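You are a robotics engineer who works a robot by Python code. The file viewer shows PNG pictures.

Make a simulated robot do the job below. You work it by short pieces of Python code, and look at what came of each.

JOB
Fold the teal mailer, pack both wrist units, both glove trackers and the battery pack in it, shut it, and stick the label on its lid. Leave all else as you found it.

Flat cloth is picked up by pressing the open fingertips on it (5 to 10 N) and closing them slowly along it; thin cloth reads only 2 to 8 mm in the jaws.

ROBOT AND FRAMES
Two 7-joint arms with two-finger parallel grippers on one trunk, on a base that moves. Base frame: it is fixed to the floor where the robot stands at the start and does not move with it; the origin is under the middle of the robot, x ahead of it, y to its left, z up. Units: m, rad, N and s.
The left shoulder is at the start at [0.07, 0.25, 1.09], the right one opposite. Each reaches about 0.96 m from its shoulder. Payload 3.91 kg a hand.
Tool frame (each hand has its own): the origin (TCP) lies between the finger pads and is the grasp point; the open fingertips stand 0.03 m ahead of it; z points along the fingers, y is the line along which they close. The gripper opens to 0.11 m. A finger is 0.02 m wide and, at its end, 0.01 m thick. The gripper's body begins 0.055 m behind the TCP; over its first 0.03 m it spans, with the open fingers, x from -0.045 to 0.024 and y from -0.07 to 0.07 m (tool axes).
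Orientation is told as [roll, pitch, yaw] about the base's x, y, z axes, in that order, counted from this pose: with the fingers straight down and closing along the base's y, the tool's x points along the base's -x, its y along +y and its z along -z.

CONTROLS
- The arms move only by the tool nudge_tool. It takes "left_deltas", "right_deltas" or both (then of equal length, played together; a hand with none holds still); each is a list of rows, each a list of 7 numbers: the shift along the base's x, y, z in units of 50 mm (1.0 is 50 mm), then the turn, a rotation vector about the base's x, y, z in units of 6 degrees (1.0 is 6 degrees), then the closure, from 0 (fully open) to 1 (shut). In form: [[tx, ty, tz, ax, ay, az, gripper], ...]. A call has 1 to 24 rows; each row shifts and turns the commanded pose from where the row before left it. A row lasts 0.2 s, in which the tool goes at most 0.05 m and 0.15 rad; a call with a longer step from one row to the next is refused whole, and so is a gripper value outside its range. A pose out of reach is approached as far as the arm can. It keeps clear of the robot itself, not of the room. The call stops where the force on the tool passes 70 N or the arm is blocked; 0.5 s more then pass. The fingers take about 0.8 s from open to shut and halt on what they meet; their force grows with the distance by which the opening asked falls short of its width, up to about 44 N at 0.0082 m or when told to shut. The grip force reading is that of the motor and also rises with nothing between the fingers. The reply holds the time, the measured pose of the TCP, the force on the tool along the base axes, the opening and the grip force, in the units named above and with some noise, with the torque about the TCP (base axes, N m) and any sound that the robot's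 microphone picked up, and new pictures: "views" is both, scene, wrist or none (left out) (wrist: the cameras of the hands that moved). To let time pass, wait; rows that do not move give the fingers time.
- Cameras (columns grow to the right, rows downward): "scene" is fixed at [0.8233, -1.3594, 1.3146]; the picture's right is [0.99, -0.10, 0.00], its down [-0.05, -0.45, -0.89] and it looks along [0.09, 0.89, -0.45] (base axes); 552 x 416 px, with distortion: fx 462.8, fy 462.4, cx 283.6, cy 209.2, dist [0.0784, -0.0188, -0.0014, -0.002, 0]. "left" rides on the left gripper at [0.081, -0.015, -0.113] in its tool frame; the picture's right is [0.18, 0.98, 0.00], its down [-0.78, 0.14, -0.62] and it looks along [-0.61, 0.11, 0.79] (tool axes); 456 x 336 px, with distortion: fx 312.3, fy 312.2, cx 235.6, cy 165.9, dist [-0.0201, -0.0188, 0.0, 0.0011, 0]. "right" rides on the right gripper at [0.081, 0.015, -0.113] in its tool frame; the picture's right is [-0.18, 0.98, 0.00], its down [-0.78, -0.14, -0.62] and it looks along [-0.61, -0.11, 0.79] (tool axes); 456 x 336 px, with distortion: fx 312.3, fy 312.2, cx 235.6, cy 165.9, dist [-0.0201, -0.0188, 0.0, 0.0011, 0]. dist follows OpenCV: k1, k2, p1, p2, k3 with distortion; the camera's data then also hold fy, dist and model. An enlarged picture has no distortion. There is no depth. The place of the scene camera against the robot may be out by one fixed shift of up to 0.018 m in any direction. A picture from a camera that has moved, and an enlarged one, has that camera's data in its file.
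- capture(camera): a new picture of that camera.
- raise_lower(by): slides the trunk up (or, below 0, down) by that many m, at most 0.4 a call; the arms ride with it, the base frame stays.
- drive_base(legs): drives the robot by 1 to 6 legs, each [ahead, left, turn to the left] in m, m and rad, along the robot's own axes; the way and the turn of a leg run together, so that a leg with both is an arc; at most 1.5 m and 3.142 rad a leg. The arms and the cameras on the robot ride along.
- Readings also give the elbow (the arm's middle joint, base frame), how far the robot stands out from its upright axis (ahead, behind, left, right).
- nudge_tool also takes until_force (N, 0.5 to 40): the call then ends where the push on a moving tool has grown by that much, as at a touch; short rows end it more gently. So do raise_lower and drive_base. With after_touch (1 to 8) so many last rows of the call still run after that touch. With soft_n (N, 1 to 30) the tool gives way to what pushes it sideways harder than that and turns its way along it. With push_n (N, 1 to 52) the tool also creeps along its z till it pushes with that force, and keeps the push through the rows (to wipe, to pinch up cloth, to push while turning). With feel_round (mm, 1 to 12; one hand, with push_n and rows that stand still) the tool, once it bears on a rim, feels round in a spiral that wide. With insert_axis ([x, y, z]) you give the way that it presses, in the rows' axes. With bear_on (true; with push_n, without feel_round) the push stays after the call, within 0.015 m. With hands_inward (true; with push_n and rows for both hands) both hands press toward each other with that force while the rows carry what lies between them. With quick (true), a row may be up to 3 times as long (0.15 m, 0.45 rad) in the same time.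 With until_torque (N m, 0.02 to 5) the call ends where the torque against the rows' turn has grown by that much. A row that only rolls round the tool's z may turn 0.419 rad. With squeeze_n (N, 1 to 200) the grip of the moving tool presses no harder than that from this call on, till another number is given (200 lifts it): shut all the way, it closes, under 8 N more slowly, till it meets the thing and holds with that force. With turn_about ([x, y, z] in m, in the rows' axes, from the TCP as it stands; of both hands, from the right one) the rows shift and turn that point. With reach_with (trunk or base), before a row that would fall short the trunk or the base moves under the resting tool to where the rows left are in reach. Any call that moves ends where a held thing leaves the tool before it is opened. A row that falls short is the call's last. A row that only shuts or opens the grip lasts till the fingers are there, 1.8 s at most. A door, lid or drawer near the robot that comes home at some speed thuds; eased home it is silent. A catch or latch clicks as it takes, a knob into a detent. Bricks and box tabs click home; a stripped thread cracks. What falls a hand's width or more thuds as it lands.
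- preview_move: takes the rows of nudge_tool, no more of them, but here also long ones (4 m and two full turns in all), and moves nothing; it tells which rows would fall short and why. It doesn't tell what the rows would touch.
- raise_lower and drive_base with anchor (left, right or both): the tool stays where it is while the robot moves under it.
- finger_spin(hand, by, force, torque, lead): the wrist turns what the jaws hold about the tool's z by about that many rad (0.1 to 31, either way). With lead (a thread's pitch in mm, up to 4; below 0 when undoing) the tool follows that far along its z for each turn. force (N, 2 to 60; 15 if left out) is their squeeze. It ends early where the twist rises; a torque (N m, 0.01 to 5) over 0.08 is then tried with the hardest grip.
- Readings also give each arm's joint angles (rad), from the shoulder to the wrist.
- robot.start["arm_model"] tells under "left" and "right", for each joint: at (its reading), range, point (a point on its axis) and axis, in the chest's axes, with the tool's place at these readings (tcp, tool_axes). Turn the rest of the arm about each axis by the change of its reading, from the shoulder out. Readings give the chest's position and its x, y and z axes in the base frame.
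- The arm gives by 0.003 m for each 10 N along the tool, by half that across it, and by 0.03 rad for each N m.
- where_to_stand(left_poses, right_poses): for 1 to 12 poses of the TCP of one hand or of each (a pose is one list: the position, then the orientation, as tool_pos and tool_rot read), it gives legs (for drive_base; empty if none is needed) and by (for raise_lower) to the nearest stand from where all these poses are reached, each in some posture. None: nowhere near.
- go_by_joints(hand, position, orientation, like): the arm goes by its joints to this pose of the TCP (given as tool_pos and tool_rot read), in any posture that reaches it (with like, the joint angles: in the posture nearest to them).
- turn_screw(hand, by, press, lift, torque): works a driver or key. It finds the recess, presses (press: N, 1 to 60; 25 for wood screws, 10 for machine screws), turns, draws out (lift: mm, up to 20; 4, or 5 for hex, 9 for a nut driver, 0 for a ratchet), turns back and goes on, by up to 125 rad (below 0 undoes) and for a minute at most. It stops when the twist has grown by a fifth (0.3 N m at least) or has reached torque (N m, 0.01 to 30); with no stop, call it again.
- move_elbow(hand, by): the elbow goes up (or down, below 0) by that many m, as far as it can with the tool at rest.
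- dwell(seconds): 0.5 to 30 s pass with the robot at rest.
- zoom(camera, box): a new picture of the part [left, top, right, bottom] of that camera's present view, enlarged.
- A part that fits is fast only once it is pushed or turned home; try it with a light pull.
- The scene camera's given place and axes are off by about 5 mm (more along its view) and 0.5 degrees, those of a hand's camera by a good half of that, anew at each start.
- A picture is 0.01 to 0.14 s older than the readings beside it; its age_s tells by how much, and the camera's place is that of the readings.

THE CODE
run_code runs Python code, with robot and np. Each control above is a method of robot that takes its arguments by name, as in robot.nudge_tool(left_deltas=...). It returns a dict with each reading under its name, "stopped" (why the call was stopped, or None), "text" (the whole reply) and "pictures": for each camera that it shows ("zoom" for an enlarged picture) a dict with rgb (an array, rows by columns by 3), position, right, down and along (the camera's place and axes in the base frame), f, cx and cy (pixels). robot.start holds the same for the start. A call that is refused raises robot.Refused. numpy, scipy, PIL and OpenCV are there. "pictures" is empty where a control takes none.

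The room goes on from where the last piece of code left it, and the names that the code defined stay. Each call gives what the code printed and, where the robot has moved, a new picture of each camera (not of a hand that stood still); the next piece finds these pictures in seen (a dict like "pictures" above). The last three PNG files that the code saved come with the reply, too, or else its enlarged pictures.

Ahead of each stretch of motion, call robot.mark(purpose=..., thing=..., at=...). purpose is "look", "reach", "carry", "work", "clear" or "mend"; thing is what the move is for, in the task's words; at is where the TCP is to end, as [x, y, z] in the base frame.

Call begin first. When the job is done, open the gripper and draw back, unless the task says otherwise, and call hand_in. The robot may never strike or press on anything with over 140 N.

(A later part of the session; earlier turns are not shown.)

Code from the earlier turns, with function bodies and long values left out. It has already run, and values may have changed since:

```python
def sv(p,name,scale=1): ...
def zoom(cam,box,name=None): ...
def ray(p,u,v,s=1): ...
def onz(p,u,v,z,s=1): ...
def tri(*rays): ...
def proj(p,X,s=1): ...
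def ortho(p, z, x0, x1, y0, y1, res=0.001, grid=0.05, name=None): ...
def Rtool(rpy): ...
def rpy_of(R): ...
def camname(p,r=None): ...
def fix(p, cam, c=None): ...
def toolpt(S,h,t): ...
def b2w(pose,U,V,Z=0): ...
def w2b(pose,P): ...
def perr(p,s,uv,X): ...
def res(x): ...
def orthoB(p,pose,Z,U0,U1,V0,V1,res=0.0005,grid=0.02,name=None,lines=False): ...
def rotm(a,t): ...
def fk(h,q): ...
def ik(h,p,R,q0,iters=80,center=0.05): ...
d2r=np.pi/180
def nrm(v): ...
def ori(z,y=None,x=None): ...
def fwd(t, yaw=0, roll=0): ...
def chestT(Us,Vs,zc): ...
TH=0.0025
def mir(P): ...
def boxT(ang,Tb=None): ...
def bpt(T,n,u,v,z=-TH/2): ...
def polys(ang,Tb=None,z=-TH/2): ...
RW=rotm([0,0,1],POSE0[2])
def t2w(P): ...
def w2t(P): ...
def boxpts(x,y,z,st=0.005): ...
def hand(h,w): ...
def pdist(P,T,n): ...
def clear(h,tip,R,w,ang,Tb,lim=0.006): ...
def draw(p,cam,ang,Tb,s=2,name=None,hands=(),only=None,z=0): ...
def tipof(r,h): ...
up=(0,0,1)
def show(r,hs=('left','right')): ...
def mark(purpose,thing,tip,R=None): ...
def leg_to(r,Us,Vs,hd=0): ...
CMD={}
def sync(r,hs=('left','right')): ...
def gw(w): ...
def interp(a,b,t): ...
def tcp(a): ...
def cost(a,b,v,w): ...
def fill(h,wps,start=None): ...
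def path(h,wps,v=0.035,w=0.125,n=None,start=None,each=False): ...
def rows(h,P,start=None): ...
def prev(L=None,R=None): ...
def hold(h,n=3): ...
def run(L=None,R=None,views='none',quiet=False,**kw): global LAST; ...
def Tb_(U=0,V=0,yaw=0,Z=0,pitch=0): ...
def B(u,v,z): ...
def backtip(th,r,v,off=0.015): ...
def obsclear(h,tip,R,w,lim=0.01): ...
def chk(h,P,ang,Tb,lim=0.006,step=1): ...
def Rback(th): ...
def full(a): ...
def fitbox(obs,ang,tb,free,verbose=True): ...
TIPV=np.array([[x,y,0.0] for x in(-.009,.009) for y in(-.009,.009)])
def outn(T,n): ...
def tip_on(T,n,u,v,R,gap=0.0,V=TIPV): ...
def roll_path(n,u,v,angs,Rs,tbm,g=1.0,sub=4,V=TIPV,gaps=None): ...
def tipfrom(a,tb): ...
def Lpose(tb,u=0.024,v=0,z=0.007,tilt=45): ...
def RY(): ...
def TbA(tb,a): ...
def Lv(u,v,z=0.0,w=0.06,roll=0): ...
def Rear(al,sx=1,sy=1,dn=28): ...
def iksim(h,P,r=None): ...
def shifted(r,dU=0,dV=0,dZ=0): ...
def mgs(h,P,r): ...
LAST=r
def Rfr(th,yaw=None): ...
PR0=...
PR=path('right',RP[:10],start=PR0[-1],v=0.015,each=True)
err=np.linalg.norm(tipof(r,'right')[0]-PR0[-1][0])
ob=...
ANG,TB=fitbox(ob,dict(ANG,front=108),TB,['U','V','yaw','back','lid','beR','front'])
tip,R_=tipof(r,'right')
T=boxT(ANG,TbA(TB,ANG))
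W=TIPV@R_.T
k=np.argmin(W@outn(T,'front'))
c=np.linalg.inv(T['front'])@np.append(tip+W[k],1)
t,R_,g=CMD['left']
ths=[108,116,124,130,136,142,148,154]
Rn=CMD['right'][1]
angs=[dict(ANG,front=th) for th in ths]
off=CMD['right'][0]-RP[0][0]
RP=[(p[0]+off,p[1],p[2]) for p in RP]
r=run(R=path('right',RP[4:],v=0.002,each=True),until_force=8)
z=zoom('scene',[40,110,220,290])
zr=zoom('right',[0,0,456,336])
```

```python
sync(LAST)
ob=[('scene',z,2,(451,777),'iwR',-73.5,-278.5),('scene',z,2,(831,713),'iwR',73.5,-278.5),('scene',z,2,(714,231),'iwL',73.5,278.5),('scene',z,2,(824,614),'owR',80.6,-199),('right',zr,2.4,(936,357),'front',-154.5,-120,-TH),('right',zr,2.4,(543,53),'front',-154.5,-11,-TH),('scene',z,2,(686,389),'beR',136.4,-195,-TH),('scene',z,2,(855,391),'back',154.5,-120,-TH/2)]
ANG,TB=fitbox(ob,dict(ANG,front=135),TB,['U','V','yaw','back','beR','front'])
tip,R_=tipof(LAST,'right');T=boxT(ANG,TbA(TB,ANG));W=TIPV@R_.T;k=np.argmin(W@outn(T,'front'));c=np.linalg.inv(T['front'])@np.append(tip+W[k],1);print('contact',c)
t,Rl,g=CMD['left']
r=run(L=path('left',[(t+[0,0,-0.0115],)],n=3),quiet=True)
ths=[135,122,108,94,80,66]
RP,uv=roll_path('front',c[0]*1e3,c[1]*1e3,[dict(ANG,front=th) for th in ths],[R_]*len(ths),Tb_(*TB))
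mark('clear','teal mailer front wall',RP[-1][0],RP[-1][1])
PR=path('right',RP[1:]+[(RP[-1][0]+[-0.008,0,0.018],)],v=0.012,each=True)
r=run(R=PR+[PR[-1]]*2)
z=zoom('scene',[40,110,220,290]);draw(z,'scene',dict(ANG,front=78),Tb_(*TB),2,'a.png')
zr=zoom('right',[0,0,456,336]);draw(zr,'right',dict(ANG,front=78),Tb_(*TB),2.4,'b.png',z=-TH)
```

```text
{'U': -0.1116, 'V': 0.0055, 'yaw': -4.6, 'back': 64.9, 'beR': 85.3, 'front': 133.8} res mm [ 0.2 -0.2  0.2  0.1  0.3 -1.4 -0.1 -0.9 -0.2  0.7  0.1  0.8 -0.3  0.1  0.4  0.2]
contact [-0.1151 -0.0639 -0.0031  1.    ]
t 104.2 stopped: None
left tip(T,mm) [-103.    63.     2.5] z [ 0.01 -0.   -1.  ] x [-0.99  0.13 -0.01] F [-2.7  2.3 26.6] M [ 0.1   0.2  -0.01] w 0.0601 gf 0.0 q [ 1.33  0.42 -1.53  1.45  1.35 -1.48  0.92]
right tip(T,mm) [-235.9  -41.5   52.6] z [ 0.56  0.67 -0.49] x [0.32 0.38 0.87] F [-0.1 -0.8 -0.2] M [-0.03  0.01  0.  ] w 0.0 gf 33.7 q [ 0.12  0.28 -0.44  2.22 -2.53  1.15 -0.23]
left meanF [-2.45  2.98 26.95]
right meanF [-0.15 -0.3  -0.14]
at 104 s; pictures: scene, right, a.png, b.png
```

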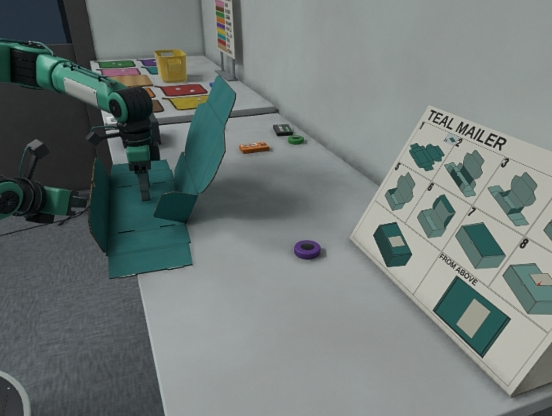

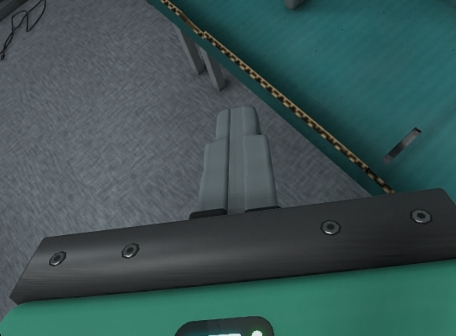

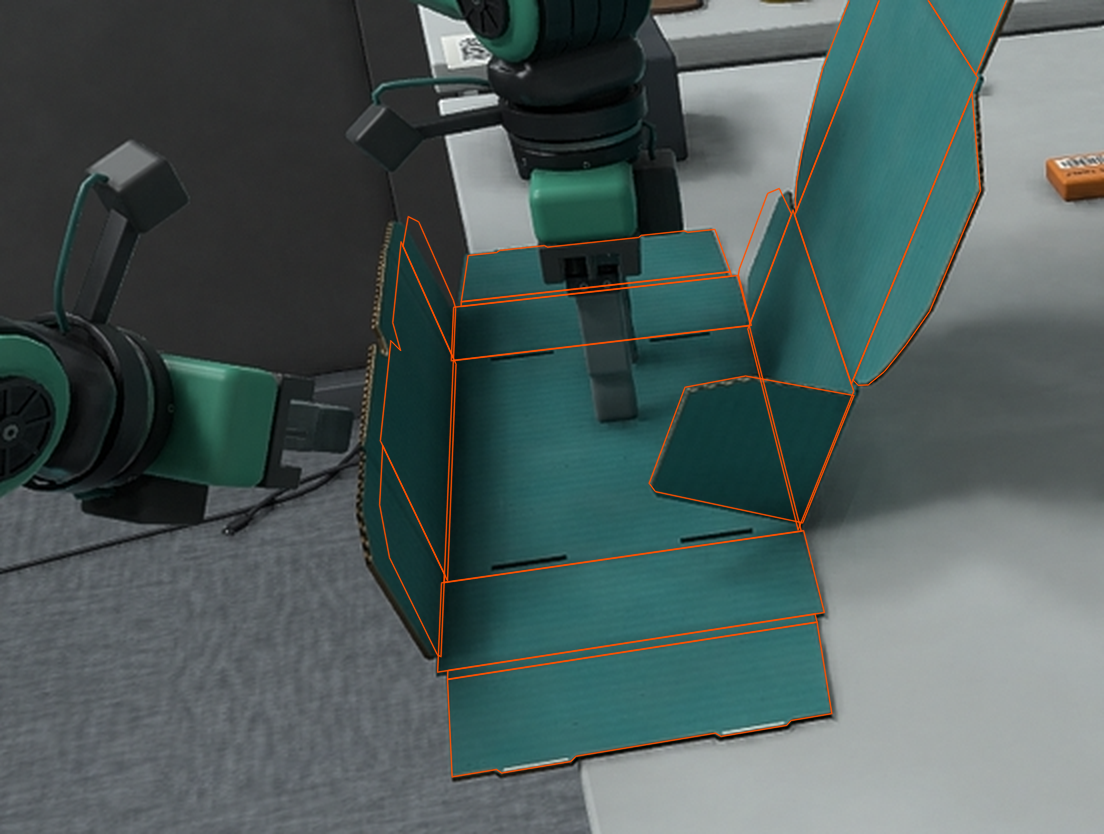

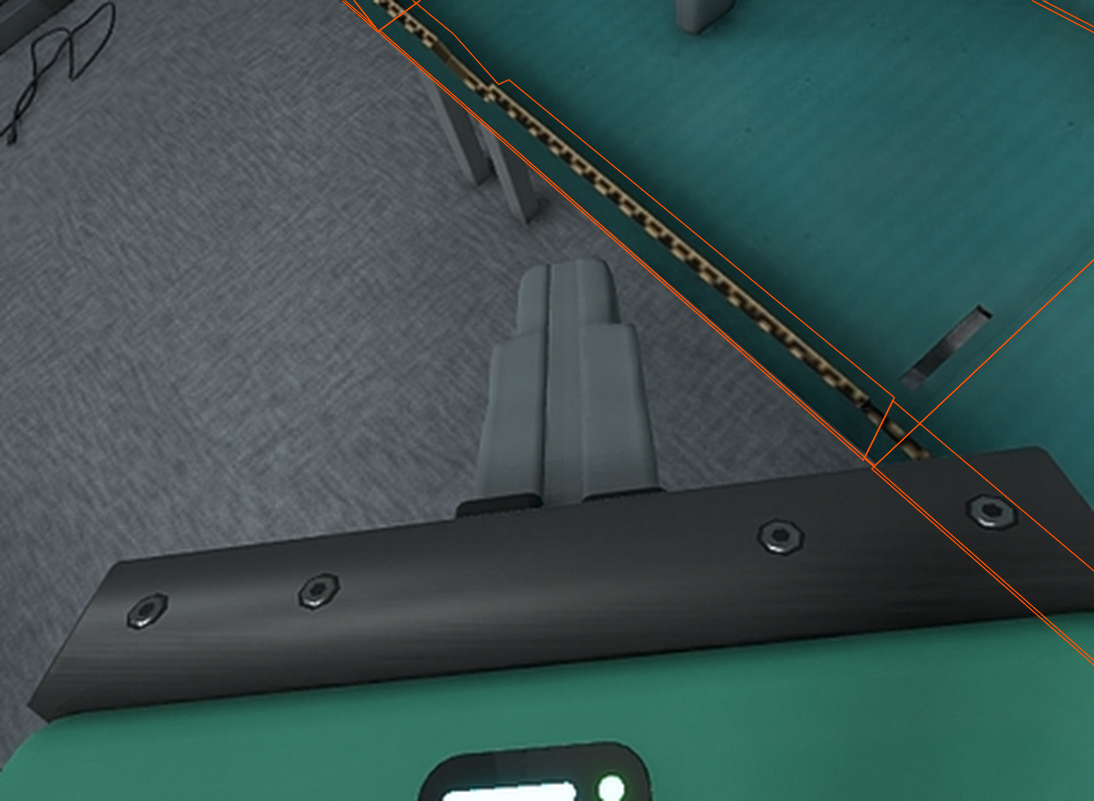

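```python
ob=[('right',zr,2.4,(862,406),'front',-154.5,-120,-TH),('right',zr,2.4,(482,92),'front',-154.5,-11,-TH),('scene',z,2,(389,222),'feL',-136.8,195,-TH/2),('scene',z,2,(368,565),'feR',-136.8,-195,-TH/2)]
ANG,_=fitbox(ob,dict(ANG,front=71),TB,['front'])
ths=[146,140,133,122,108,94,82,72]
def Rf2(th):
    dn=np.interp(th,[72,135],[29,42])*d2r;yaw=54*d2r;return RY()@ori((np.cos(yaw)*np.cos(dn),np.sin(yaw)*np.cos(dn),-np.sin(dn)),x=up)
angs=[dict(ANG,front=th) for th in ths]
RP,uv=roll_path('front',-143,-55,angs,[Rf2(t) for t in ths],Tb_(*TB));print(uv)
RP=RP[::-1];angs=angs[::-1]
for a,p in zip(angs,RP):
    print(a['front'],np.round(p[0],3),clear('right',p[0],p[1],0,a,Tb_(*TB),0.004),[c for c in clear('left',*tipof(LAST,'left'),.06,a,Tb_(*TB),0.012) if 'base' not in c and 'table' not in c])
PR=path('right',RP,v=0.015,each=True);print(mgs('right',PR,LAST));prev(R=PR)
```

```text
{'front': 72.1} res mm [-0.2  4.   1.   3.1  9.4  2.1  1.6 -0.7]
[-158.6903  -46.2056]
72 [-0.23  -0.029  0.066] ['tip+/front:1'] []
82 [-0.217 -0.031  0.069] ['tip+/front:1'] []
94 [-0.2   -0.032  0.07 ] ['tip+/front:1'] []
108 [-0.182 -0.034  0.067] ['tip+/front:-0'] []
122 [-0.166 -0.035  0.06 ] ['tip+/front:-1'] []
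133 [-0.156 -0.036  0.053] ['tip+/front:-1'] []
140 [-0.15  -0.036  0.047] ['tip+/front:-1'] []
146 [-0.146 -0.037  0.042] ['tip+/front:-1', 'tip-/front:4'] ['fin+/front:11', 'fin-/front:8']
(array([0.3 , 0.3 , 0.31, 0.32, 0.34, 0.35, 0.37, 0.39, 0.4 , 0.42, 0.43, 0.44]), array([ 0.56,  0.43, -0.73,  1.94, -2.42,  1.18,  0.04]), np.float64(1.14))
every row is in reach
at 104 s; pictures: scene
```

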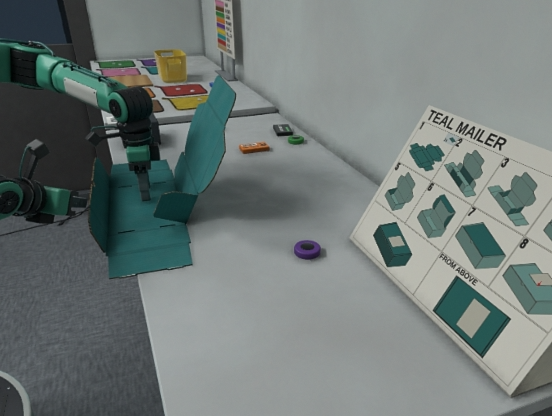

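```python
mark('work','teal mailer front wall',RP[-1][0],RP[-1][1])
PR=path('right',[(RP[0][0]+[-0.002,0,-0.005],RP[0][1])]+RP[1:6],v=0.016,each=True)
r=run(R=PR)
n_=outn(boxT(dict(ANG,front=132),Tb_(*TB)),'front')
for i in range(3):
    r=robot.dwell(seconds=3);LAST=r;F=RW.T@np.array(r['right_mean force']);print(r['time'],F,'normal',round(F@n_,2))
z=zoom('scene',[40,110,220,290]);draw(z,'scene',dict(ANG,front=132),Tb_(*TB),2,'a.png')
zr=zoom('right',[0,0,456,336]);draw(zr,'right',dict(ANG,front=132),Tb_(*TB),2.4,'b.png',z=-TH)
```

```text
t 106.7 stopped: None
left tip(T,mm) [-102.9   62.9    2.5] z [ 0.01 -0.   -1.  ] x [-0.99  0.13 -0.01] F [-1.2  2.6 26.3] M [0.1  0.15 0.06] w 0.0601 gf 0.0 q [ 1.33  0.42 -1.53  1.45  1.35 -1.48  0.93]
right tip(T,mm) [-157.2  -37.1   48.8] z [ 0.48  0.56 -0.68] x [0.44 0.51 0.74] F [-5.2 -0.2  0.7] M [-0.02  0.09  0.05] w 0.0 gf 34.2 q [ 0.39  0.2  -0.48  1.99 -2.53  1.4  -0.18]
109.7 [-4.3794 -0.2502  1.15  ] normal 4.0
112.7 [-4.0594 -0.2589  1.4   ] normal 3.93
115.7 [-3.6732 -0.1098  1.35  ] normal 3.62
at 116 s; pictures: scene, right, a.png, b.png
```

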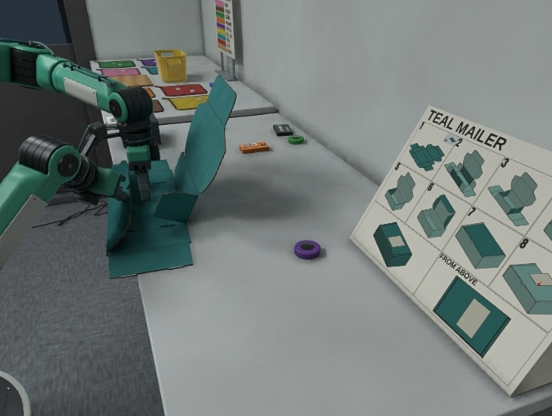

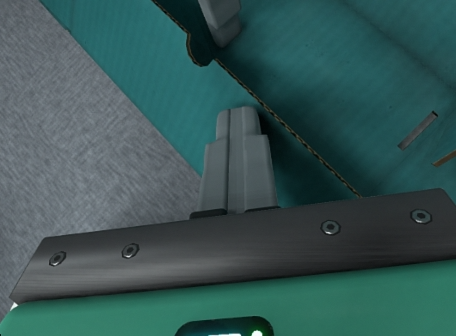

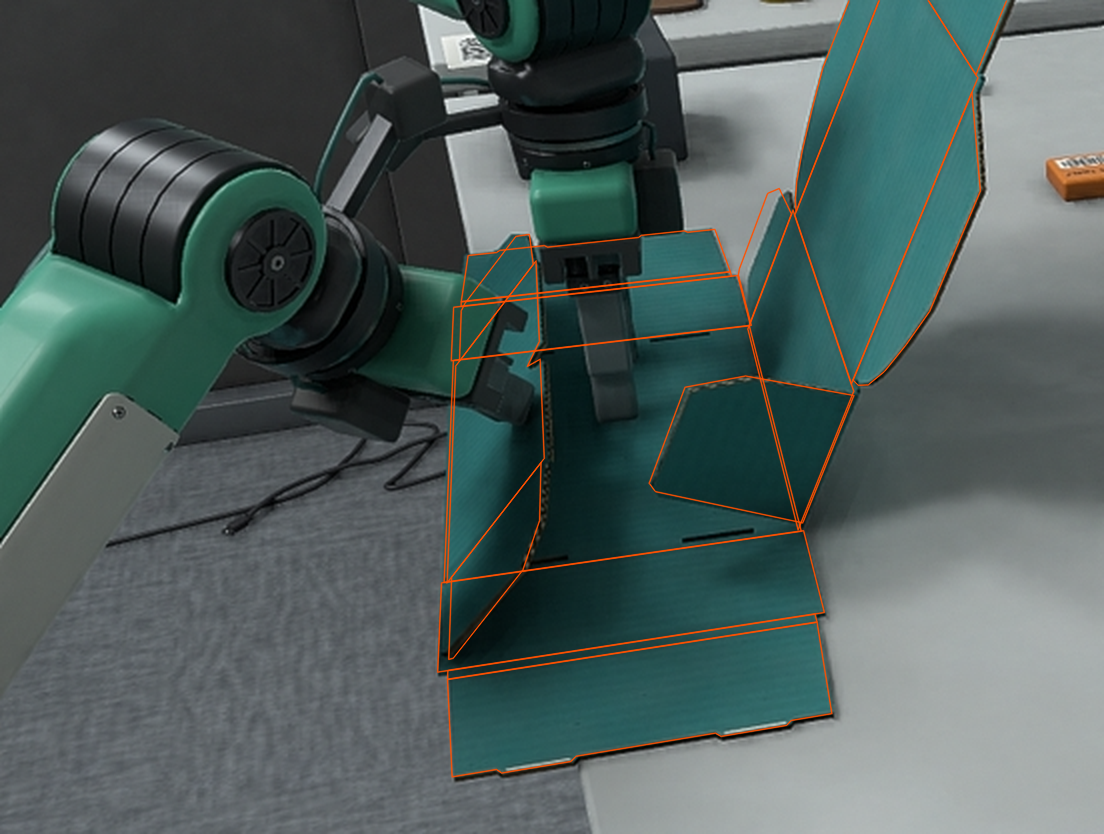

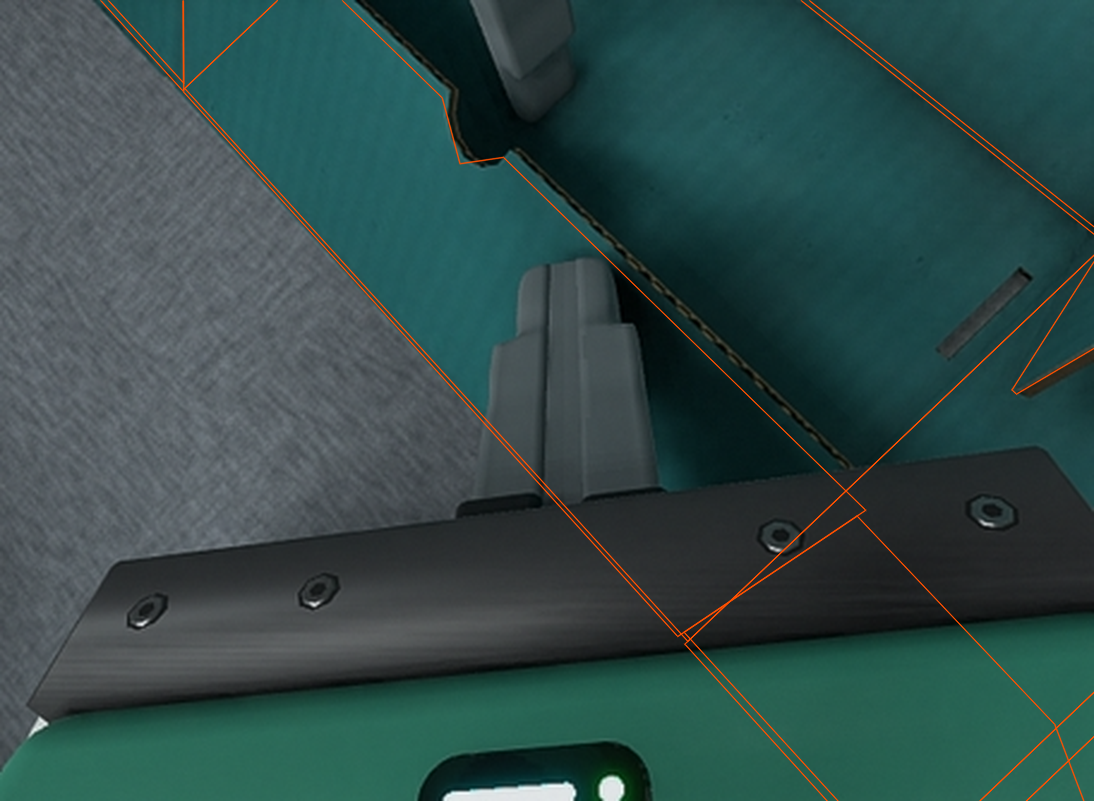

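```python
for i in range(4):
    r=robot.dwell(seconds=5);LAST=r;F=RW.T@np.array(r['right_mean force']);print(r['time'],F,'normal',round(F@n_,2),np.round(tipof(r,'right')[0]*1e3,1),RW.T@np.array(r['left_mean force']))
```

```text
120.7 [-3.5032 -0.3147  1.55  ] normal 3.61 [-156.8  -37.2   48.9] [-1.1382  2.1583 26.19  ]
125.7 [-3.4    -0.2091  1.58  ] normal 3.56 [-156.6  -37.3   49. ] [-0.8774  1.9793 26.18  ]
130.7 [-3.1144 -0.3015  1.77  ] normal 3.47 [-158.3  -36.4   49.3] [-0.9255  1.9931 25.99  ]
135.7 [-2.845  -0.1605  1.89  ] normal 3.36 [-158.2  -36.4   49.3] [-0.6387  1.7963 26.08  ]
at 136 s; pictures: scene
```

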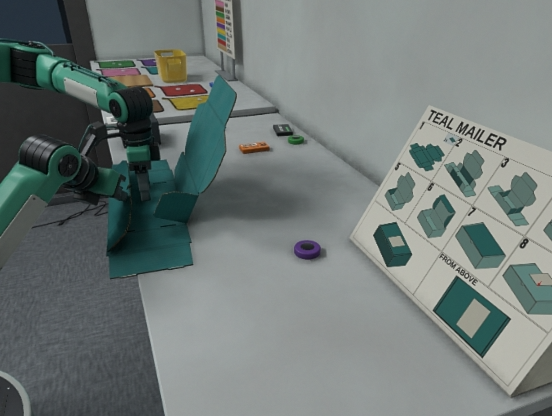

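```python
ANG['front']=72;ANG['feL']=-5;ANG['beL']=-7;ANG['beR']=84
RLs=RY()@ori((0,0,-1),x=(0,1,0))
print(RLs)
uin=0.002
def Lstr(w,z,tilt=0): 
    return (B(uin-w/2,0.062,z),RY()@rotm([0,1,0],tilt*d2r)@ori((0,0,-1),x=(0,1,0)),gw(w))
t,Rl,g=CMD['left']
PL=path('left',[(B(-0.002,0.06,0.05),None),(B(-0.012,0.062,0.092),interp((t,Rl,0),(t,RLs,0),0.35)[1],gw(0.08)),Lstr(0.11,0.088),Lstr(0.11,0.008,2)],each=True,v=0.035,w=0.14)
chk('left',PL,dict(ANG,back=64),Tb_(*TB),0.004);print(len(PL),mgs('left',PL,LAST))
als=[0,20,40,60,80,100,120,140,158,171]
def Rear(al,sx=1,sy=1,dn=28):
    yaw=np.interp(al,[0,90,155,172],[32,0,-14,-20])*d2r
    d=np.array([-np.sin(yaw)*sx*np.cos(dn*d2r),np.cos(yaw)*sy*np.cos(dn*d2r),-np.sin(dn*d2r)]);return RY()@ori(d,x=up)
angsE=[dict(ANG,feR=al,front=89) for al in als]
RPe,uv=roll_path('feR',-108,-186,angsE,[Rear(a,-1) for a in als],Tb_(*TB));print(uv)
for a,p in zip(angsE,RPe):
    print(a['feR'],np.round(p[0],3),clear('right',p[0],p[1],0,a,Tb_(*TB),0.004))
PRa=path('right',[(p[0]+[-0.001,0,0.001],p[1]) for p in RP[:5][::-1]]+[(RP[0][0]+[-0.014,-0.01,-0.003],)],v=0.02,each=True)
PRb=path('right',[(B(-0.112,-0.176,0.022),RPe[0][1])],start=PRa[-1],each=True);chk('right',PRb,ANG,Tb_(*TB),0.004)
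print(mgs('right',PRa+PRb+path('right',RPe,start=PRb[-1],each=True),LAST))
prev(L=PL);prev(R=PRa+PRb+path('right',RPe,start=PRb[-1],each=True))
```

```text
[[ 0.0805  0.9968  0.    ]
 [ 0.9968 -0.0805  0.    ]
 [ 0.      0.     -1.    ]]
row 15 [-159.   72.   35.] ['fin-/front:4']
row 16 [-159.   72.    8.] ['fin-/front:2']
17 (array([0.51, 0.48, 0.47, 0.47, 0.47, 0.46, 0.47, 0.48, 0.49, 0.5 , 0.5 , 0.51, 0.51, 0.52, 0.55, 0.57, 0.6 ]), array([ 1.43,  0.48, -1.69,  1.62,  1.47, -1.41, -0.48]), np.float64(1.41))
[-108.3141 -168.0041]
0 [-0.217 -0.171  0.019] ['tip+/feR:-1']
20 [-0.195 -0.171  0.02 ] ['tip+/feR:-1']
40 [-0.174 -0.163  0.02 ] ['tip+/feR:-1']
60 [-0.157 -0.148  0.02 ] ['tip+/feR:-1', 'tip-/feR:3']
80 [-0.147 -0.128  0.02 ] ['tip+/feR:-1', 'tip-/feR:1']
100 [-0.144 -0.109  0.02 ] ['tip+/feR:1', 'tip-/feR:-1']
120 [-0.148 -0.092  0.02 ] ['tip+/feR:3', 'tip-/feR:-1']
140 [-0.157 -0.078  0.02 ] ['tip-/feR:-1']
158 [-0.169 -0.068  0.02 ] ['tip-/feR:-1']
171 [-0.179 -0.063  0.02 ] ['tip-/feR:-1', 'body/beR:3']
(array([0.35, 0.35, 0.34, 0.32, 0.3 , 0.26, 0.27, 0.29, 0.32, 0.36, 0.42, 0.54, 0.66, 0.78, 0.89, 0.83, 0.79, 0.75, 0.71, 0.66]), array([ 0.71,  0.5 , -0.79,  1.47, -1.3 ,  1.34, -1.29]), np.float64(0.78))
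every row is in reach
every row is in reach
at 136 s; pictures: scene
```

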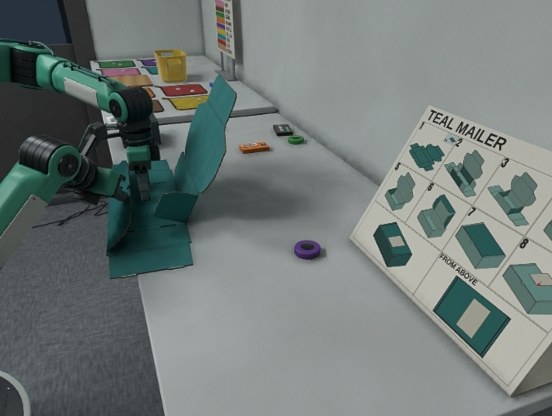

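```python
uin=-0.006
mark('clear','teal mailer front wall',PRa[-1][0],PRa[-1][1])
r=run(R=PRa,quiet=True)
PL=path('left',[(B(-0.002,0.06,0.05),None),(B(-0.014,0.062,0.092),interp((t,Rl,0),(t,RLs,0),0.35)[1],gw(0.08)),Lstr(0.11,0.088),Lstr(0.11,0.009,2)],each=True,v=0.035,w=0.14)
chk('left',PL,dict(ANG,back=64),Tb_(*TB),0.004)
PL+=path('left',[Lstr(0.11,0.0,2)],start=PL[-1],v=0.003)
mark('work','teal mailer front wall (hold it upright)',*Lstr(0.075,0)[:2])
r=run(L=PL+[PL[-1]]*2,R=PRb)
zl=zoom('left',[0,0,456,336]);draw(zl,'left',ANG,Tb_(*TB),2.4,'c.png')
z=zoom('scene',[40,110,220,290]);draw(z,'scene',ANG,Tb_(*TB),2,'a.png')
```

```text
t 141.7 stopped: None
left tip(T,mm) [-166.6   72.2    3.4] z [-0.02  0.   -1.  ] x [0.08 1.   0.  ] F [-2.9  0.6 11. ] M [-0.03 -0.52  0.04] w 0.1097 gf 0.1 q [ 1.34  0.51 -1.58  1.67  1.37 -1.48 -0.46]
right tip(T,mm) [-239.1 -161.8   16.9] z [ 0.53  0.7  -0.49] x [0.29 0.39 0.87] F [-0.5 -0.1 -0.7] M [ 0.01 -0.01  0.02] w 0.0 gf 34.3 q [-0.02  0.56 -0.23  2.17 -2.1   0.97 -0.49]
left meanF [-2.68  1.72 10.26]
right meanF [ 0.82 -0.11 -0.22]
at 142 s; pictures: scene, right, left, c.png, a.png
```

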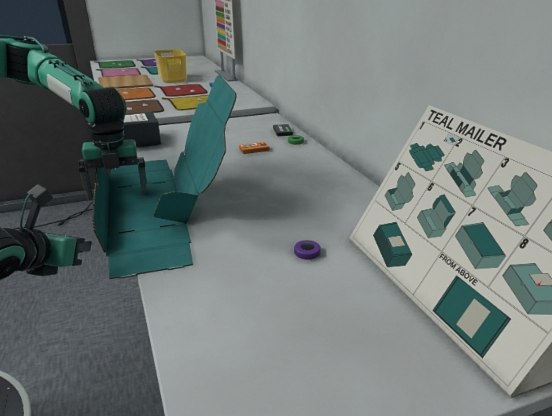

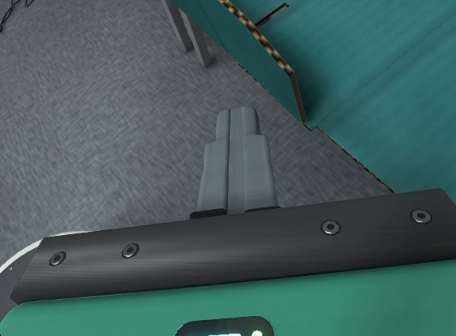

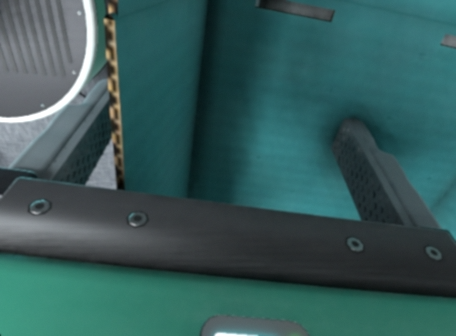

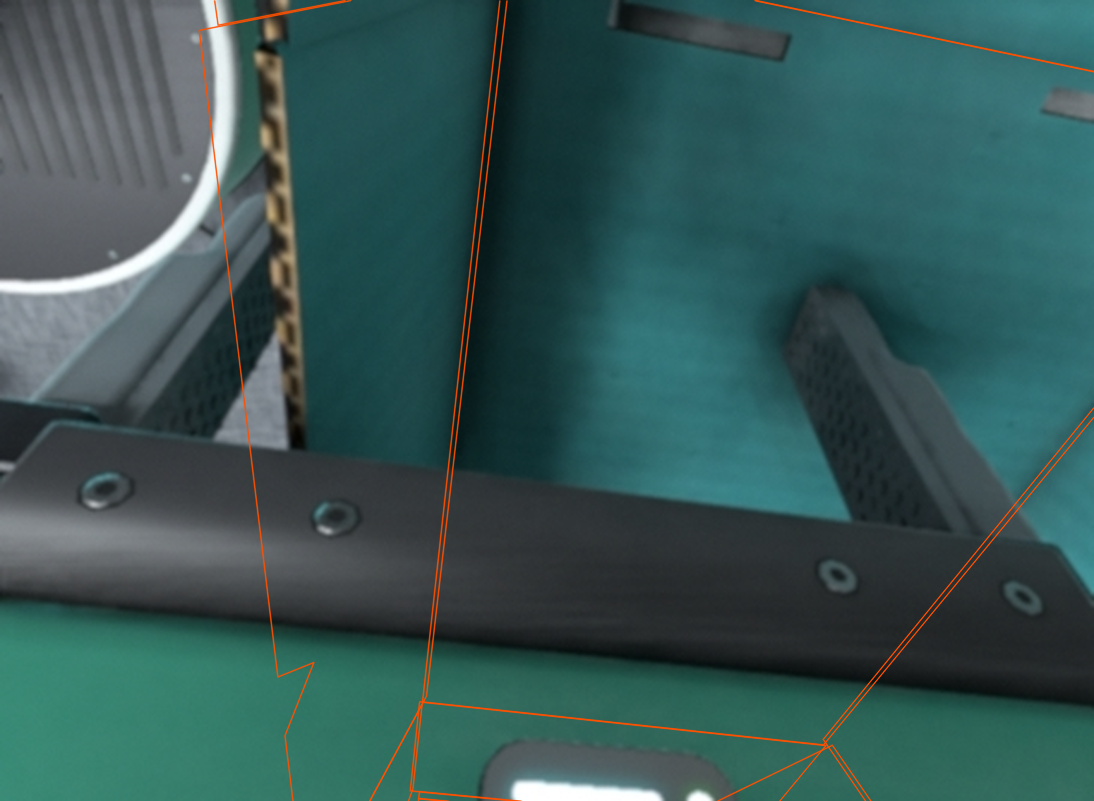

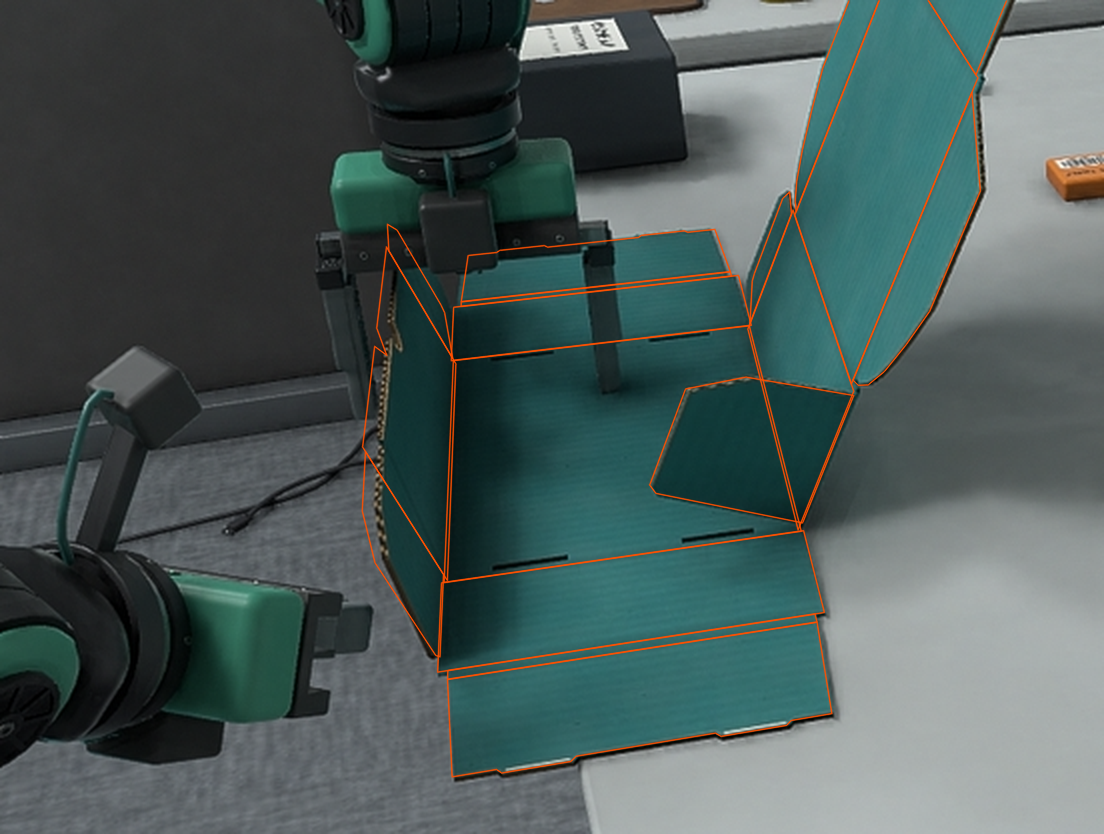

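```python
ob=[('left',zl,2.4,(267,48),'front',-154.5,120,-TH/2),('scene',z,2,(386,349),'front',-154.5,-11,-TH/2),('scene',z,2,(383,560),'feR',-136.8,-195,-TH/2)]
ANG,_=fitbox(ob,dict(ANG,front=77),TB,['front','feR'])
PL=[Lstr(w,0.0015,3) for w in(0.106,0.099,0.091,0.084,0.079,0.077,0.077)]
PL+=path('left',[Lstr(0.077,-0.006,3.5)],start=PL[-1],v=0.004)
r=run(L=PL+[PL[-1]]*2)
zl=zoom('left',[0,0,456,336]);draw(zl,'left',dict(ANG,front=90),Tb_(*TB),2.4,'c.png')
z=zoom('scene',[40,110,220,290]);draw(z,'scene',dict(ANG,front=90),Tb_(*TB),2,'a.png')
```

```text
{'front': 77.5, 'feR': -0.7} res mm [-0.8 -0.2  0.2 -3.6 -0.1 -0.3]
t 144.0 stopped: None
left tip(T,mm) [-149.2   71.     2.2] z [-0.03  0.   -1.  ] x [0.08 1.   0.  ] F [-2.9  3.2 22.5] M [-0.05 -0.81  0.02] w 0.0765 gf 0.1 q [ 1.35  0.48 -1.59  1.6   1.4  -1.47 -0.5 ]
right tip(T,mm) [-239.3 -161.8   17.1] z [ 0.53  0.7  -0.49] x [0.29 0.39 0.87] F [ 0.1 -1.2 -0.9] M [0.04 0.02 0.02] w 0.0 gf 33.8 q [-0.02  0.56 -0.23  2.17 -2.1   0.97 -0.49]
left meanF [-2.82  2.28 22.17]
right meanF [ 0.16 -0.27 -0.17]
at 144 s; pictures: scene, left, c.png, a.png
```

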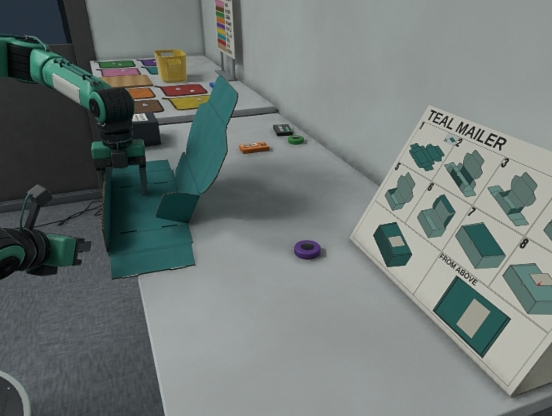

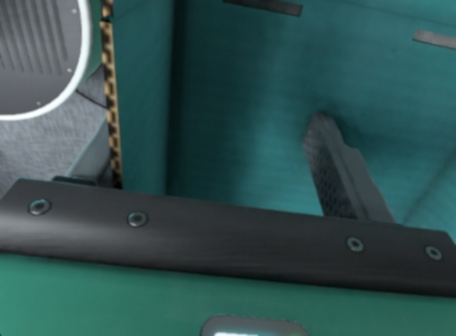

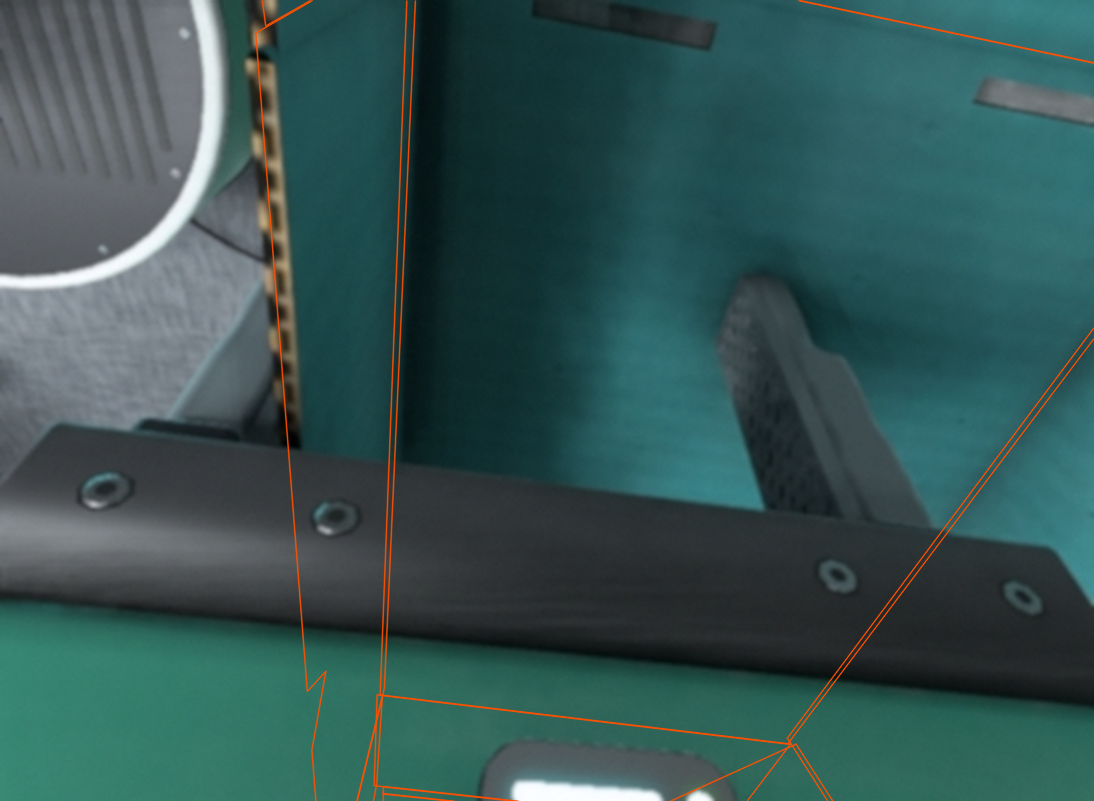

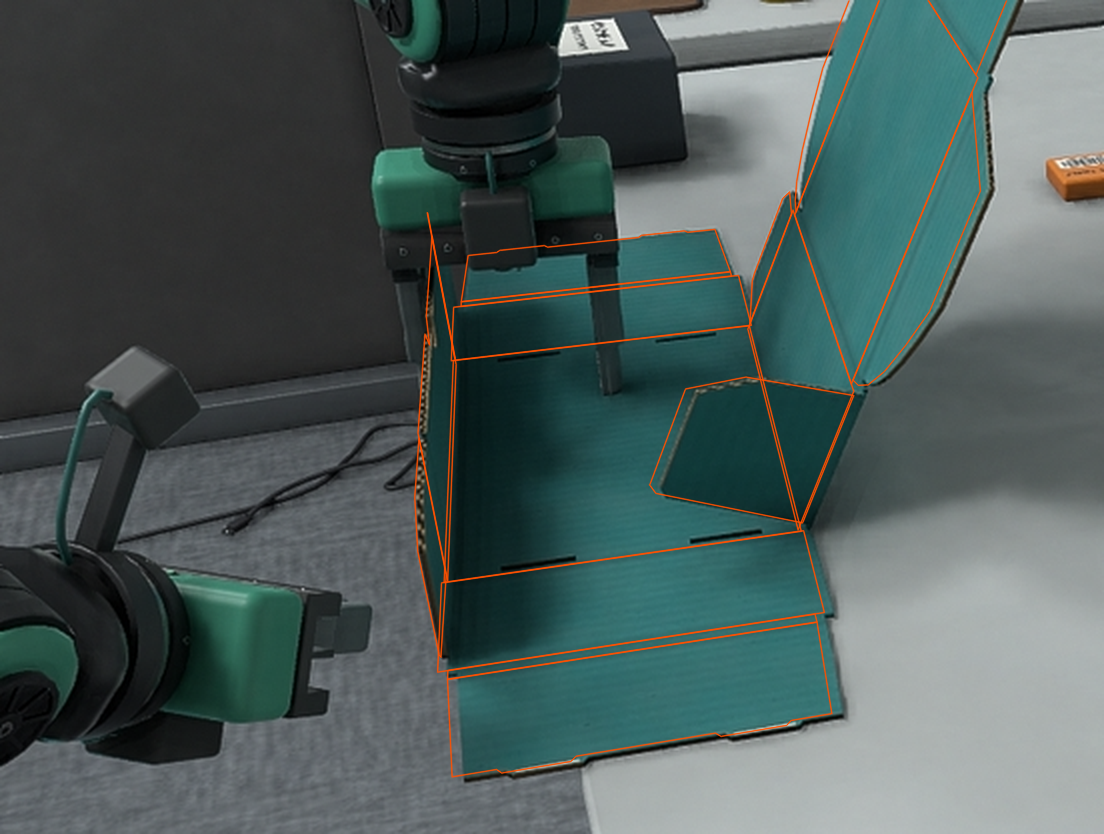

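```python
ob=[('scene',z,2,(463,777),'iwR',-73.5,-278.5),('scene',z,2,(843,713),'iwR',73.5,-278.5),('scene',z,2,(719,231),'iwL',73.5,278.5),('scene',z,2,(833,615),'owR',80.6,-199),('left',zl,2.4,(261,60),'front',-154.5,120,-TH/2),('scene',z,2,(423,548),'feR',-136.8,-195,-TH/2),('scene',z,2,(696,389),'beR',136.4,-195,-TH),('scene',z,2,(866,391),'back',154.5,-120,-TH/2)]
ANG,TB=fitbox(ob,dict(ANG,front=88),TB,['U','V','yaw','back','beR','front'])
angsE=[dict(ANG,feR=al) for al in als]
RPe,uv=roll_path('feR',-108,-186,angsE,[Rear(a,-1) for a in als],Tb_(*TB))
mark('work','teal mailer right front ear',RPe[-1][0],RPe[-1][1])
PR=path('right',RPe,v=0.016,w=0.1,each=True)
r=run(R=PR+[PR[-1]]*4)
z=zoom('scene',[40,110,220,290]);draw(z,'scene',angsE[-1],Tb_(*TB),2,'a.png')
zr=zoom('right',[0,0,456,336]);draw(zr,'right',angsE[-1],Tb_(*TB),2.4,'b.png',z=-TH)
```

```text
{'U': -0.1083, 'V': 0.0035, 'yaw': -4.4, 'back': 64.5, 'beR': 85.1, 'front': 89.2} res mm [ 0.1  0.1 -0.2  0.2 -0.2 -1.1  0.3 -1.2  0.4 -0.1 -0.3  1.9 -0.   0.  -0.1  0.4]
t 148.5 stopped: None
left tip(T,mm) [-149.    71.     2.2] z [-0.03  0.   -1.  ] x [0.08 1.   0.  ] F [-3.5  2.7 21.8] M [-0.05 -0.85  0.04] w 0.0766 gf 0.0 q [ 1.35  0.48 -1.59  1.6   1.4  -1.47 -0.5 ]
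right tip(T,mm) [-172.7  -66.6   15.2] z [-0.22  0.84 -0.49] x [-0.13  0.47  0.87] F [ 0.7 -1.2 -0.2] M [-0.01 -0.07  0.  ] w 0.0 gf 33.6 q [ 0.6   0.37 -0.55  1.47 -1.51  1.52 -1.26]
left meanF [-3.68  1.84 21.59]
right meanF [ 0.43 -0.86  0.12]
at 149 s; pictures: scene, right, a.png, b.png
```

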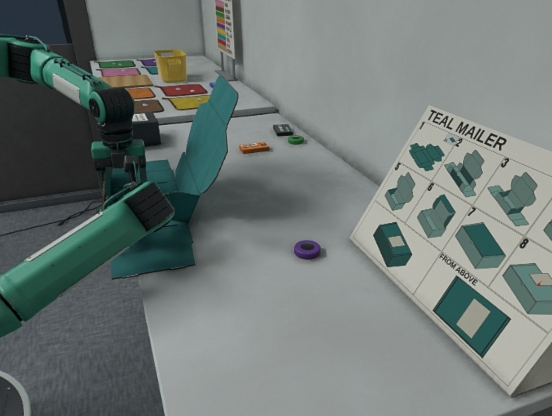

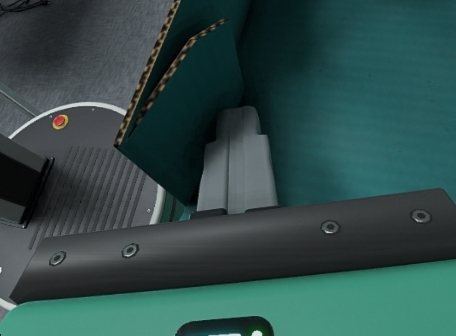

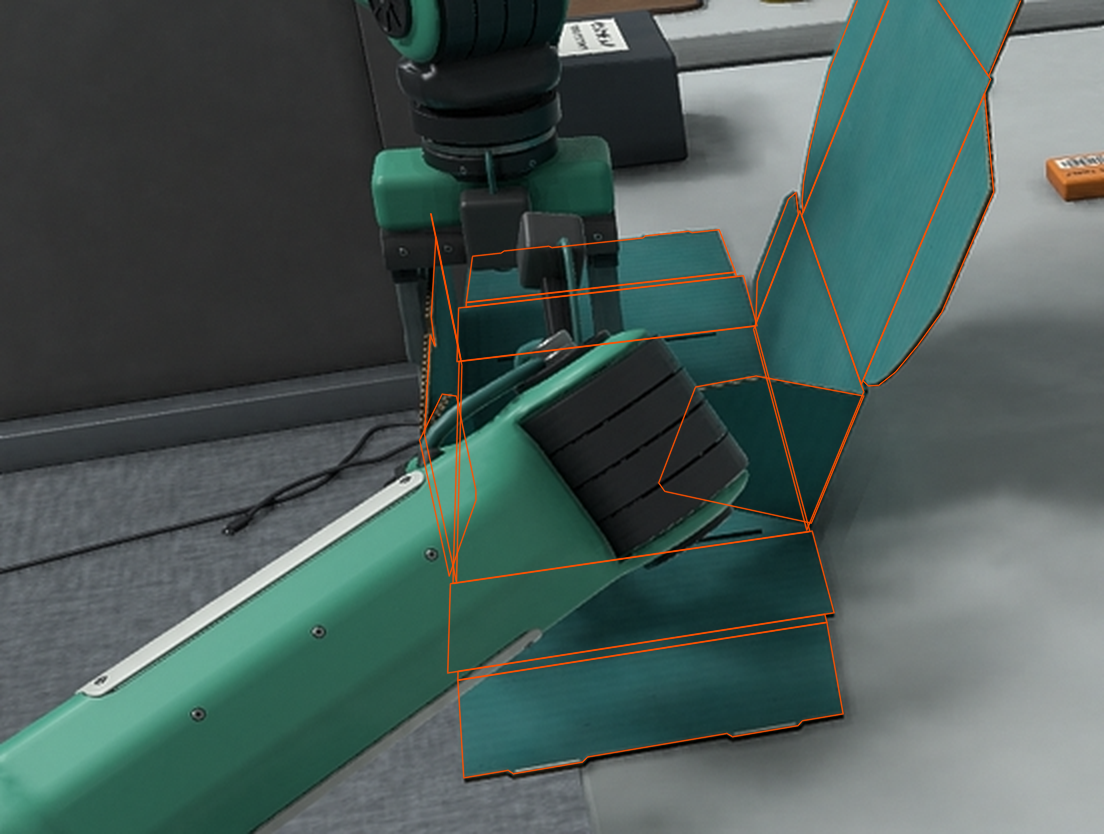

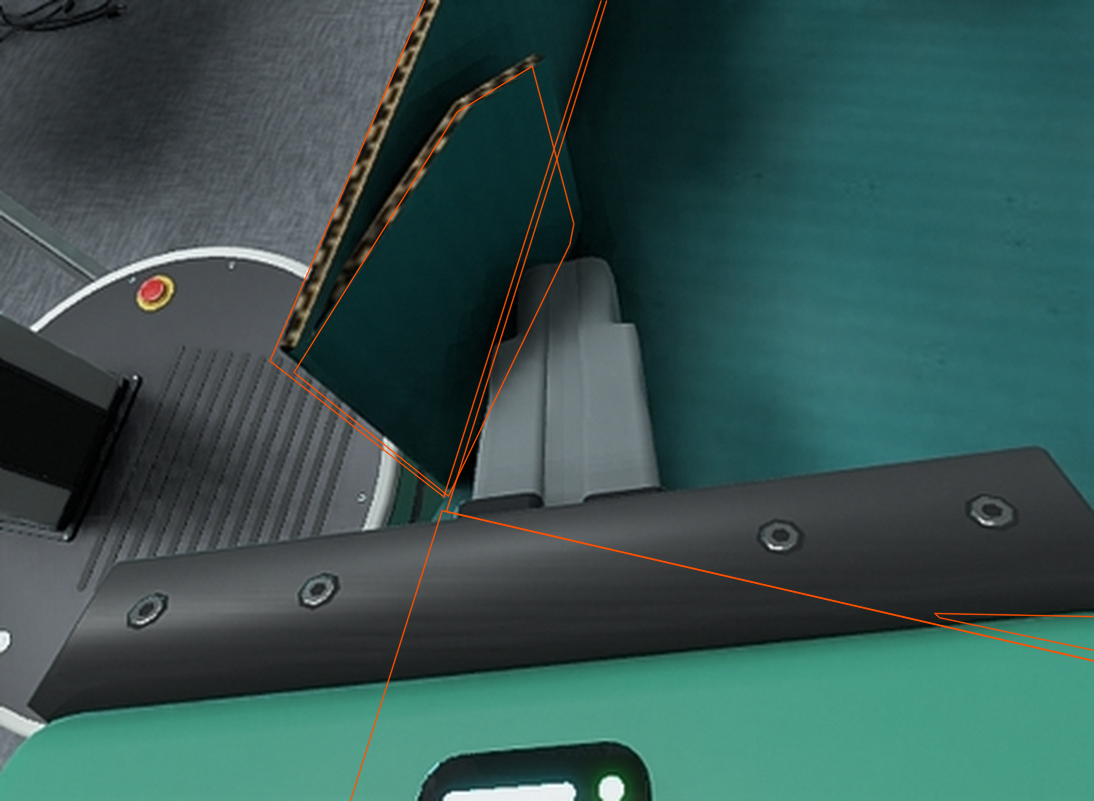

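```python
FV=np.array([[x,y,0.0] for x in(-.009,.009) for y in(-.0045,.0045)])
def Rside(ph,sy=1,tilt=0):
    rho=np.interp(ph,[0,45,90,135,180,200],[92,68,45,22,4,0]);yw=np.interp(ph,[0,30,100],[28,25,0])
    return RY()@rotm([0,0,1],-yw*sy*d2r)@fwd(tilt,0,rho*sy)
def side_path(S,states,u,v,ws,sy=1,base=None):
    """states: (outer, strip, inner) angles; the inner finger rolls on the inner wall"""
    base=base or ANG
    angs=[dict(base,**{'ow'+S:a,'st'+S:b,'iw'+S:c}) for a,b,c in states]
    Rs=[Rside(sum(s),sy) for s in states]
    P,uv=roll_path('iw'+S,u,v,angs,Rs,Tb_(*TB),V=FV)
    return [(p[0]-sy*p[1][:,1]*(w/2+0.0045),p[1],gw(w)) for p,w in zip(P,ws)],angs,uv
A2=dict(ANG,feR=89,beR=88,back=79)
states=[(0,0,0),(12,2,2),(25,2,2),(45,1,1),(65,1,1),(80,1,1),(91,2,2),(91,15,10),(91,35,15),(91,55,20),(91,65,30),(90,70,50),(90,80,60),(90,88,72),(90,90,85)]
ws=[0.03,0.03,0.03,0.04,0.05,0.06,0.06,0.06,0.06,0.06,0.06,0.052,0.043,0.03,0.017]
SP,angs,uv=side_path('R',states,-52,-264,ws,1,A2);print(uv)
for s,a,p in zip(states,angs,SP):
    w=(1-p[2])*.11
    print(s,np.round((np.linalg.inv(Tb_(*TB))@np.append(p[0],1))[:3],3),clear('right',p[0],p[1],w,a,Tb_(*TB),0.004))
pre=(SP[0][0]+RY()@[-0.004,-0.0,-0.01],SP[0][1],SP[0][2])
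out1=(B(-0.0,-0.15,0.03),Rear(90,1),1.0)
Rpush=RY()@ori((-0.15,0.95,-0.28),x=up)
BP=[(B(0.16,-0.2,0.11),Rpush,1.0),(B(0.165,-0.145,0.125),Rpush,1.0),(B(0.08,-0.14,0.14),Rpush,1.0),(B(0.115,-0.2,0.13),Rpush,1.0)]
P=path('right',[out1]+BP+[(B(-0.10,-0.31,0.04),pre[1],pre[2]),pre]+SP,each=True)
o=iksim('right',P)
for q in o[::4]:print(q)
```

```text
[ -49.9516 -246.6871]
(0, 0, 0) [-0.06  -0.259 -0.026] ['tip+/iwR:-1', 'fin+/iwR:-0']
(12, 2, 2) [-0.061 -0.259  0.005] ['tip+/iwR:-1', 'fin+/iwR:-0']
(25, 2, 2) [-0.062 -0.251  0.034] ['tip+/iwR:-1', 'fin+/iwR:0']
(45, 1, 1) [-0.063 -0.23   0.066] ['tip+/iwR:-1', 'fin+/iwR:3']
(65, 1, 1) [-0.063 -0.199  0.091] ['tip+/iwR:-1']
(80, 1, 1) [-0.062 -0.172  0.1  ] ['tip+/iwR:-1']
(91, 2, 2) [-0.06  -0.147  0.105] ['tip+/iwR:-1']
(91, 15, 10) [-0.059 -0.132  0.106] ['tip+/iwR:-1']
(91, 35, 15) [-0.059 -0.116  0.1  ] ['tip+/iwR:-0']
(91, 55, 20) [-0.059 -0.106  0.085] ['tip+/iwR:-0']
(91, 65, 30) [-0.059 -0.105  0.073] ['tip+/iwR:-0']
(90, 70, 50) [-0.059 -0.107  0.058] ['tip+/iwR:-0']
(90, 80, 60) [-0.059 -0.11   0.046] ['tip+/iwR:-0']
(90, 88, 72) [-0.059 -0.116  0.037] ['tip+/iwR:-0']
(90, 90, 85) [-0.059 -0.12   0.034] ['tip+/iwR:-0', 'fin+/stR:4', 'fin+/iwR:2', 'tip-/owR:4', 'fin-/owR:4']
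(array([ 0.59,  0.42, -0.52,  1.47, -1.48,  1.46, -1.22]), np.float64(0.0), np.float64(0.55))
(array([ 0.73,  0.48, -0.51,  1.24, -1.35,  1.41, -1.28]), np.float64(0.0), np.float64(0.6))
(array([ 1.28,  0.22, -0.62,  0.13, -1.23,  1.75, -1.81]), np.float64(0.0), np.float64(0.1))
(array([ 1.01,  0.39, -0.64,  0.91, -1.12,  1.51, -1.41]), np.float64(0.0), np.float64(0.5))
(array([ 1.05,  0.46, -0.7 ,  0.81, -1.03,  1.57, -1.5 ]), np.float64(0.0), np.float64(0.43))
(array([ 0.72,  0.72, -0.6 ,  1.37, -1.05,  1.21, -1.8 ]), np.float64(0.0), np.float64(0.8))
(array([ 0.3 ,  0.82, -0.34,  1.68, -1.06,  0.94, -2.27]), np.float64(0.0), np.float64(0.74))
(array([-0.1 ,  0.58,  0.08,  1.8 , -1.1 ,  0.99, -2.85]), np.float64(0.0), np.float64(0.16))
(array([ 0.01,  0.11,  0.31,  1.59, -1.45,  1.33, -3.  ]), np.float64(0.024), np.float64(0.0))
(array([ 0.05,  0.31,  0.17,  1.85, -1.64,  1.28, -2.66]), np.float64(0.0), np.float64(0.34))
(array([ 0.37,  0.57, -0.2 ,  1.92, -1.7 ,  1.4 , -2.33]), np.float64(0.0), np.float64(0.6))
(array([ 0.7 ,  0.62, -0.58,  1.86, -1.7 ,  1.48, -2.22]), np.float64(0.0), np.float64(0.53))
(array([ 1.06,  0.57, -1.  ,  1.81, -1.79,  1.61, -2.01]), np.float64(0.0), np.float64(0.4))
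(array([ 1.3 ,  0.47, -1.4 ,  1.71, -1.8 ,  1.65, -1.88]), np.float64(0.0), np.float64(0.36))
at 149 s; pictures: none, as the robot has not moved
```

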